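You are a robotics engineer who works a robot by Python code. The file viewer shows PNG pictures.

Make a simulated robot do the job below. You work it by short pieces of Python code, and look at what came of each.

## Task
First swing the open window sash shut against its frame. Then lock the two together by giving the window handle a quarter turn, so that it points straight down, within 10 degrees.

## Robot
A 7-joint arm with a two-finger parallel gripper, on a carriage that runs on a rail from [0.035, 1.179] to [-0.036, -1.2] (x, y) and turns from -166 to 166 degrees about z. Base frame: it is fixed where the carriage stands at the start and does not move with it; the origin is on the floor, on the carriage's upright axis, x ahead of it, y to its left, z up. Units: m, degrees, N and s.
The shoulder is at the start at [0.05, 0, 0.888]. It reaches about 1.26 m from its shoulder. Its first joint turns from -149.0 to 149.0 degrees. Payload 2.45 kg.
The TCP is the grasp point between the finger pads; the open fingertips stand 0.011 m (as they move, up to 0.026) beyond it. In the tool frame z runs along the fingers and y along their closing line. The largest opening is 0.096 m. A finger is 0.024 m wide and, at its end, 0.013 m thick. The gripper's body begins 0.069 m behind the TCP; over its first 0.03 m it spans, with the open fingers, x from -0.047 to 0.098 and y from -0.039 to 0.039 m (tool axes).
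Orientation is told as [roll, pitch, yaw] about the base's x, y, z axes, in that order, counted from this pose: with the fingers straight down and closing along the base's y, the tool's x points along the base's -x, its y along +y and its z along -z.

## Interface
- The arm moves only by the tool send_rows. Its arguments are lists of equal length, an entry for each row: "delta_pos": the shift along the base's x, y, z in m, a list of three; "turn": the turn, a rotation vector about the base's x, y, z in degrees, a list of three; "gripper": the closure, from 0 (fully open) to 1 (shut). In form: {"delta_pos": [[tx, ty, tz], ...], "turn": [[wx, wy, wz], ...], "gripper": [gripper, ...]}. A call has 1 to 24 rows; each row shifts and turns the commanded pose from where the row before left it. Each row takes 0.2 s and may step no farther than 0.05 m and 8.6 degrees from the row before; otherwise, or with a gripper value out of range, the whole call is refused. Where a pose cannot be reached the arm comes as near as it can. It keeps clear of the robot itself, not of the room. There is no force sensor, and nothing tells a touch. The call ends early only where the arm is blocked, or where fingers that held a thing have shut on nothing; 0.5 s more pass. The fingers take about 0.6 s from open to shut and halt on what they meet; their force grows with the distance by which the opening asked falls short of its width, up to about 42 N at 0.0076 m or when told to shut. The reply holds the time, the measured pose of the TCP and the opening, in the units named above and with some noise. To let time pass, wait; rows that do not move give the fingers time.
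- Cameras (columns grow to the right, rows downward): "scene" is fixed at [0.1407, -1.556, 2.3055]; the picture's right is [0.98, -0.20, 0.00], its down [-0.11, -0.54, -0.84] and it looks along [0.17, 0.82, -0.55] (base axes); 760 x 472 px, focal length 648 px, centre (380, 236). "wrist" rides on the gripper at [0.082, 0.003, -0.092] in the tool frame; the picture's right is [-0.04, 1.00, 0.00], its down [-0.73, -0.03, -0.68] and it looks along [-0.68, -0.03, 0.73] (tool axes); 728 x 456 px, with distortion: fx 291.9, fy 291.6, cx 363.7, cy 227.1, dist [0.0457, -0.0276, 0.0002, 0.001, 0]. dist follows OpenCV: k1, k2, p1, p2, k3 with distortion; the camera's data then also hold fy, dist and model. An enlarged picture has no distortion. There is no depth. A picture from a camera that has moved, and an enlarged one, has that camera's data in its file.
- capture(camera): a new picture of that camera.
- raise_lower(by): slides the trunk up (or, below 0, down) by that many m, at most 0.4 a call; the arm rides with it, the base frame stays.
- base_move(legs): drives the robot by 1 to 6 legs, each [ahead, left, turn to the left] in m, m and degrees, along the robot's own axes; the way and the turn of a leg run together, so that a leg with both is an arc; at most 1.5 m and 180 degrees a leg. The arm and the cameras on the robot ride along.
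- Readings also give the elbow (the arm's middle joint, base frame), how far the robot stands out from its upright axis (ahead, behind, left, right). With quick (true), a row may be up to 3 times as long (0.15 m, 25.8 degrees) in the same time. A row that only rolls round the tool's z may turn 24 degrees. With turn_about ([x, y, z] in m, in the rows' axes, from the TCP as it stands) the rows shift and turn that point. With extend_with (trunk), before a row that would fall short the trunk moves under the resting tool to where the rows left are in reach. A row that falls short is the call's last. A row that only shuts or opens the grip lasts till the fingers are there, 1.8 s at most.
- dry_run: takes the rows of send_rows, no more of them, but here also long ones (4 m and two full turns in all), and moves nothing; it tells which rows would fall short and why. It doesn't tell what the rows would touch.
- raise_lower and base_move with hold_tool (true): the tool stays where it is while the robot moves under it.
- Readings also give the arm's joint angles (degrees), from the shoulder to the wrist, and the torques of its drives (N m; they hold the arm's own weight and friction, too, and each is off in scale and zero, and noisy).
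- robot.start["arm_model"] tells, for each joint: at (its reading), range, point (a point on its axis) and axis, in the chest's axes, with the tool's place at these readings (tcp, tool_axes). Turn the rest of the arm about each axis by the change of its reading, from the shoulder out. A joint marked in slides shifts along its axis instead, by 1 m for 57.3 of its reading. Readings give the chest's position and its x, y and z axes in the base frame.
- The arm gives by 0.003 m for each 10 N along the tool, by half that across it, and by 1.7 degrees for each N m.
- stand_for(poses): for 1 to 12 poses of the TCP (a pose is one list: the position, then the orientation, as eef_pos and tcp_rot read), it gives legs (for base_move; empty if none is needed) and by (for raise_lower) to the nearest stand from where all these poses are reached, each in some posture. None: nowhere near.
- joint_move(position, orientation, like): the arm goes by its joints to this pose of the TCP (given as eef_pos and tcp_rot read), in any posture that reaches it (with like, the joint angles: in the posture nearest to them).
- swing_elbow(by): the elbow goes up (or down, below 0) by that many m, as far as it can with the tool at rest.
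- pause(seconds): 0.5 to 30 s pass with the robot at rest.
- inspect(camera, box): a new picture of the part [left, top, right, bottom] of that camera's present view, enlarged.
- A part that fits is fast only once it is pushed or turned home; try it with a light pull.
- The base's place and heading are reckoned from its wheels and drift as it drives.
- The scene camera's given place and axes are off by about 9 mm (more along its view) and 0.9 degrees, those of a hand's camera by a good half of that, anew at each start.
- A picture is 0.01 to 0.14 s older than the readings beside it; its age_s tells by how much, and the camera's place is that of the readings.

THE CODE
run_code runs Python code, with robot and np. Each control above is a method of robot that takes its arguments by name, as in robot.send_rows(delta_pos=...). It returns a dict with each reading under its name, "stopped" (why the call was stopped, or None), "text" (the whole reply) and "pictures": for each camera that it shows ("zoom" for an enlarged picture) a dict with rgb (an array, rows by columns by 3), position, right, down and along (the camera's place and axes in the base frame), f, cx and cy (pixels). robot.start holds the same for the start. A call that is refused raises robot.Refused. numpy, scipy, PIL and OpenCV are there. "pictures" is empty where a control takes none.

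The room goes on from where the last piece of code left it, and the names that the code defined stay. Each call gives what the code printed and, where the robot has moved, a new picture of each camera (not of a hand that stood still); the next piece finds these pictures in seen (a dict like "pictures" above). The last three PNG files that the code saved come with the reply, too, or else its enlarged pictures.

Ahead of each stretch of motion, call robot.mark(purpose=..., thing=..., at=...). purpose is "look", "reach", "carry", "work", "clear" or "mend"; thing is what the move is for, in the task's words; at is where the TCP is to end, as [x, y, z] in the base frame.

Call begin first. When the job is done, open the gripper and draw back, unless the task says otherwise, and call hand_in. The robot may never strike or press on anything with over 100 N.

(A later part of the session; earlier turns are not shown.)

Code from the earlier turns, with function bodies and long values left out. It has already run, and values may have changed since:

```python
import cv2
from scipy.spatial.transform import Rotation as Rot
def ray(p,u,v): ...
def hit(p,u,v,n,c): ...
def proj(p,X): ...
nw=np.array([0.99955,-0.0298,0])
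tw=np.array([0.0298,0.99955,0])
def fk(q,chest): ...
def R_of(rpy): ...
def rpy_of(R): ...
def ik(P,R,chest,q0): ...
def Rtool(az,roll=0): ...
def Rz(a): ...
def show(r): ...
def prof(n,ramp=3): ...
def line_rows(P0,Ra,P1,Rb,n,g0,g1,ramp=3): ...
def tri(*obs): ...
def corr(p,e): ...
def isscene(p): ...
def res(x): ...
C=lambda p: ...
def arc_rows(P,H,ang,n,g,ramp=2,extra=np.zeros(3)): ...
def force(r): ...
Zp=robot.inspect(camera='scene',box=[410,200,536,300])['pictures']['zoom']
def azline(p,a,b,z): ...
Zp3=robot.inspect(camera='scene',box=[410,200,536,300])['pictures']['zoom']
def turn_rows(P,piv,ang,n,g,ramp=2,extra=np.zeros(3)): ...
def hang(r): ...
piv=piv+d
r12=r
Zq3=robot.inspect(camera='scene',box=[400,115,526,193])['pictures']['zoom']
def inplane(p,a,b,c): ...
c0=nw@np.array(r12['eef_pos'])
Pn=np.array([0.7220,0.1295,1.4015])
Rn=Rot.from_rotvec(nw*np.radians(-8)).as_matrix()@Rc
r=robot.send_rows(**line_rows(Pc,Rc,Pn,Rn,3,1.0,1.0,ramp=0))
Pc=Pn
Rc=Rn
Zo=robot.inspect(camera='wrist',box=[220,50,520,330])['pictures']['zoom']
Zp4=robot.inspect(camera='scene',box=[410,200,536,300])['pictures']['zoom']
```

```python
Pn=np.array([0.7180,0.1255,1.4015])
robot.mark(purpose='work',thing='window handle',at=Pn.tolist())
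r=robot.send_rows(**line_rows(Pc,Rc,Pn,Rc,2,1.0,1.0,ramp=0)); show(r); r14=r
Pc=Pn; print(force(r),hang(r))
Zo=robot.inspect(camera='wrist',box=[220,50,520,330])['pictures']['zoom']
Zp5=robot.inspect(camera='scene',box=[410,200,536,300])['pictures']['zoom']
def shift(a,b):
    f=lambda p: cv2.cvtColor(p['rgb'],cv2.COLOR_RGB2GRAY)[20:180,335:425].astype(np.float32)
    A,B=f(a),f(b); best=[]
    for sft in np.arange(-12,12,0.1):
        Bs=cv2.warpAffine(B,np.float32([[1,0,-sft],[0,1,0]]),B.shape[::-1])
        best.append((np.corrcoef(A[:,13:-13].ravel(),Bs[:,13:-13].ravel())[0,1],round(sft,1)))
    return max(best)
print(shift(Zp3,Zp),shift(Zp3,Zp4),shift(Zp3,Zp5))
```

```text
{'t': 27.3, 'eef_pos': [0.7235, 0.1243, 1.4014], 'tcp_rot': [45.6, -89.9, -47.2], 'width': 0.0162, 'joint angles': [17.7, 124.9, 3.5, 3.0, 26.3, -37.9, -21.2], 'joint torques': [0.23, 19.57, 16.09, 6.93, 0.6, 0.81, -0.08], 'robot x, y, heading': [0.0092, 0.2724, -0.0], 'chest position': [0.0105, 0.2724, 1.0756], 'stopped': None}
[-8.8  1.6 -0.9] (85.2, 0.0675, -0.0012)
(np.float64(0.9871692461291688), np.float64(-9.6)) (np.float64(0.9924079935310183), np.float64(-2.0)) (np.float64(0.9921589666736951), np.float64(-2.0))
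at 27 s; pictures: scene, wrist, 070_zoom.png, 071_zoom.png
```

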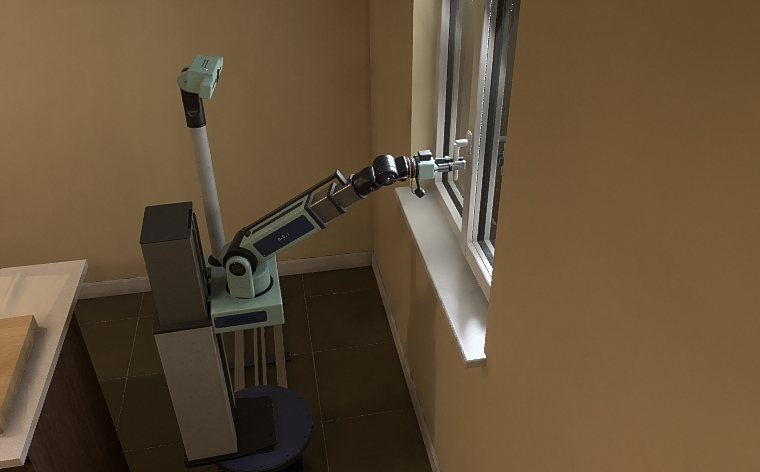

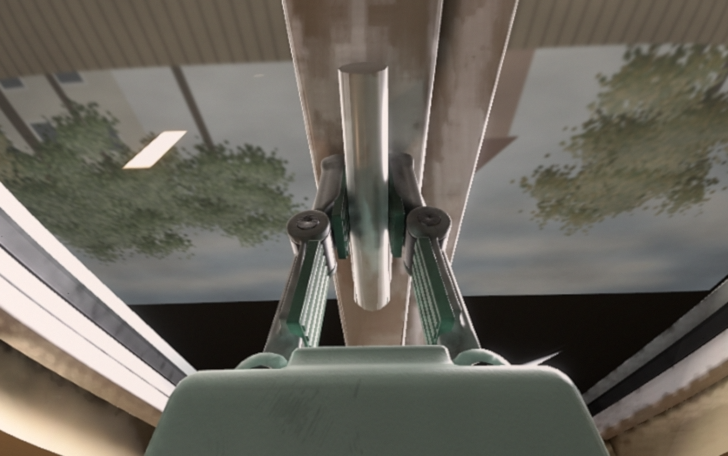

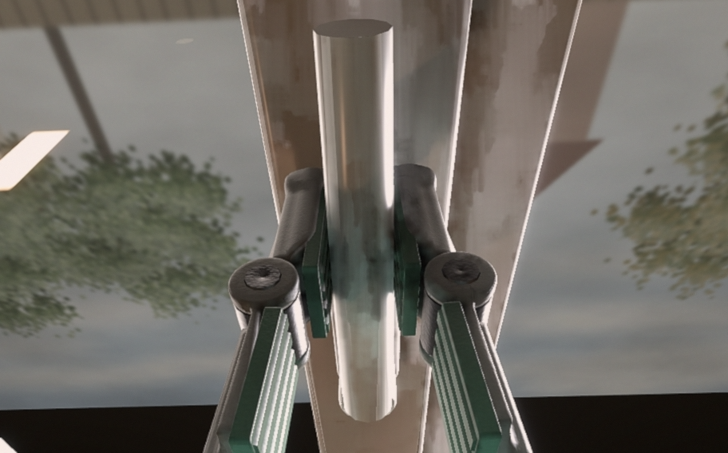

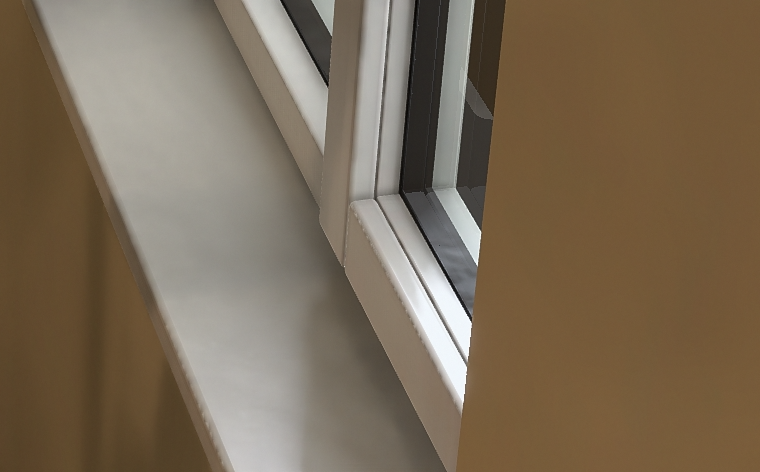

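```python
Pn=np.array([0.7268,0.1250,1.4015]); Pe=Pn-0.125*nw
robot.mark(purpose='clear',thing='window handle',at=Pe.round(3).tolist())
a=line_rows(Pc,Rc,Pn,Rc,2,1.0,1.0,ramp=0)
b=dict(delta_pos=[[0,0,0]],turn=[[0,0,0]],gripper=[0.55])
c=line_rows(Pn,Rc,Pe,Rc,6,0.55,0.0,ramp=2)
rows={k:a[k]+b[k]+c[k] for k in a}
dr=robot.dry_run(**rows)['text']; print(dr)
if 'every row' in dr:
    r=robot.send_rows(**a); print(force(r),hang(r))
    r=robot.send_rows(**{k:b[k]+c[k] for k in a}); show(r); r15=r
    Zr=robot.inspect(camera='wrist',box=[220,0,520,230])['pictures']['zoom']
    Zp6=robot.inspect(camera='scene',box=[410,200,536,300])['pictures']['zoom']
    Zq4=robot.inspect(camera='scene',box=[400,115,526,193])['pictures']['zoom']
    print(shift(Zp3,Zp6))
```

```text
every row is in reach
[ 2.4 -1.4  2.1] (85.4, 0.0662, 0.0002)
{'t': 30.3, 'eef_pos': [0.5995, 0.1283, 1.4028], 'tcp_rot': [12.1, -89.9, -13.7], 'width': 0.0956, 'joint angles': [23.0, 132.8, 0.9, 0.4, 29.5, -47.0, -21.1], 'joint torques': [0.42, 13.89, 28.97, 16.62, 0.38, 1.15, -0.1], 'robot x, y, heading': [0.0092, 0.2722, -0.0], 'chest position': [0.008, 0.2724, 1.0752], 'stopped': None}
(np.float64(0.9989871410128665), np.float64(-0.0))
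at 30 s; pictures: scene, wrist, 076_zoom.png, 077_zoom.png, 078_zoom.png
```

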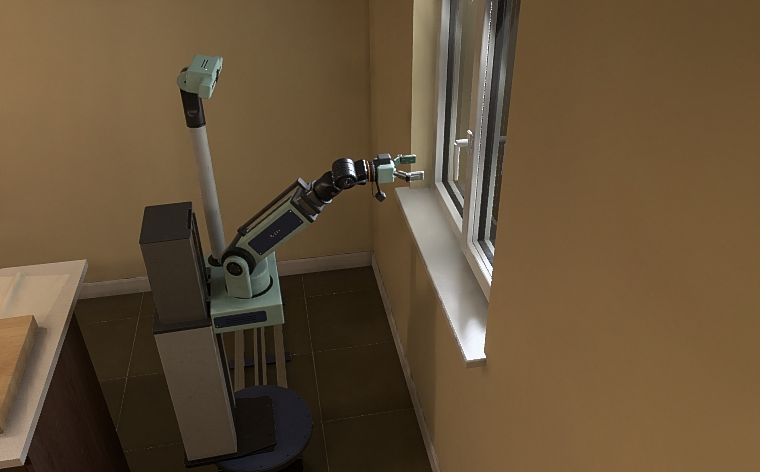

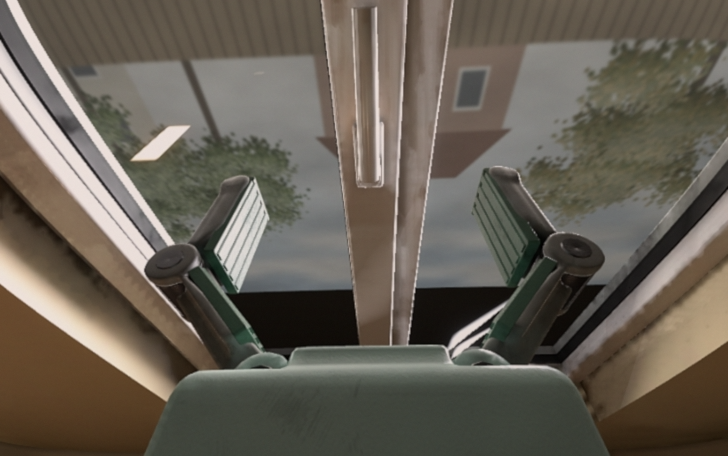

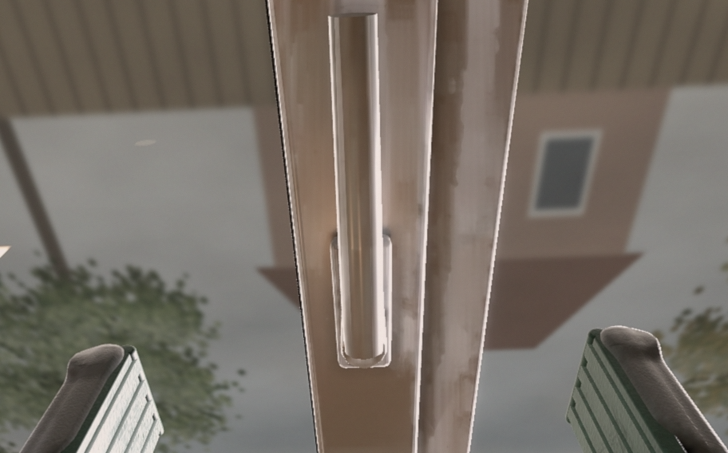

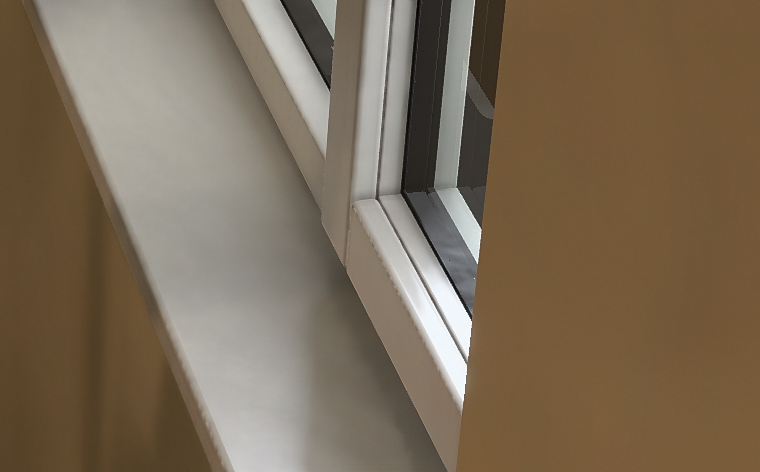

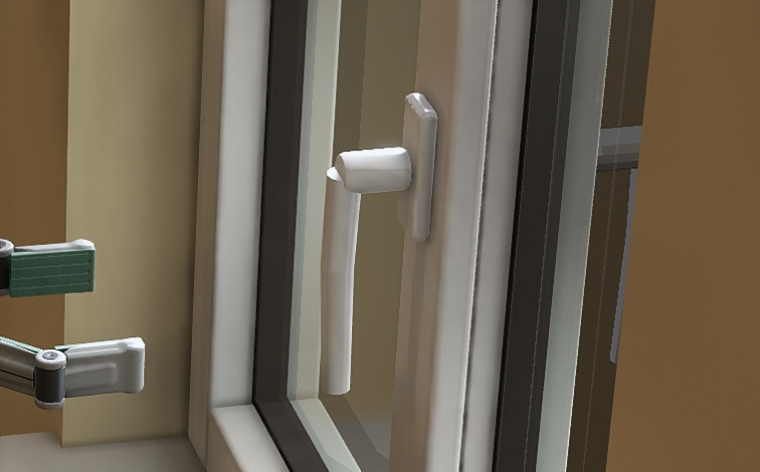

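```python
print('lever',inplane(Zr,(353.5,16),(363.5,345),c0+0.003))
print('sash edge',inplane(Zr,(437,5),(417,450),c0+0.043))
```

```text
lever (90.2, array([0.7287, 0.1237, 1.3501]), array([0.7287, 0.1234, 1.4698]))
sash edge (90.0, array([0.7696, 0.1526, 1.3527]), array([0.7696, 0.1527, 1.5733]))
at 30 s; pictures: none, as the robot has not moved
```

Request:
hand_in()

```text
Handed in.
```

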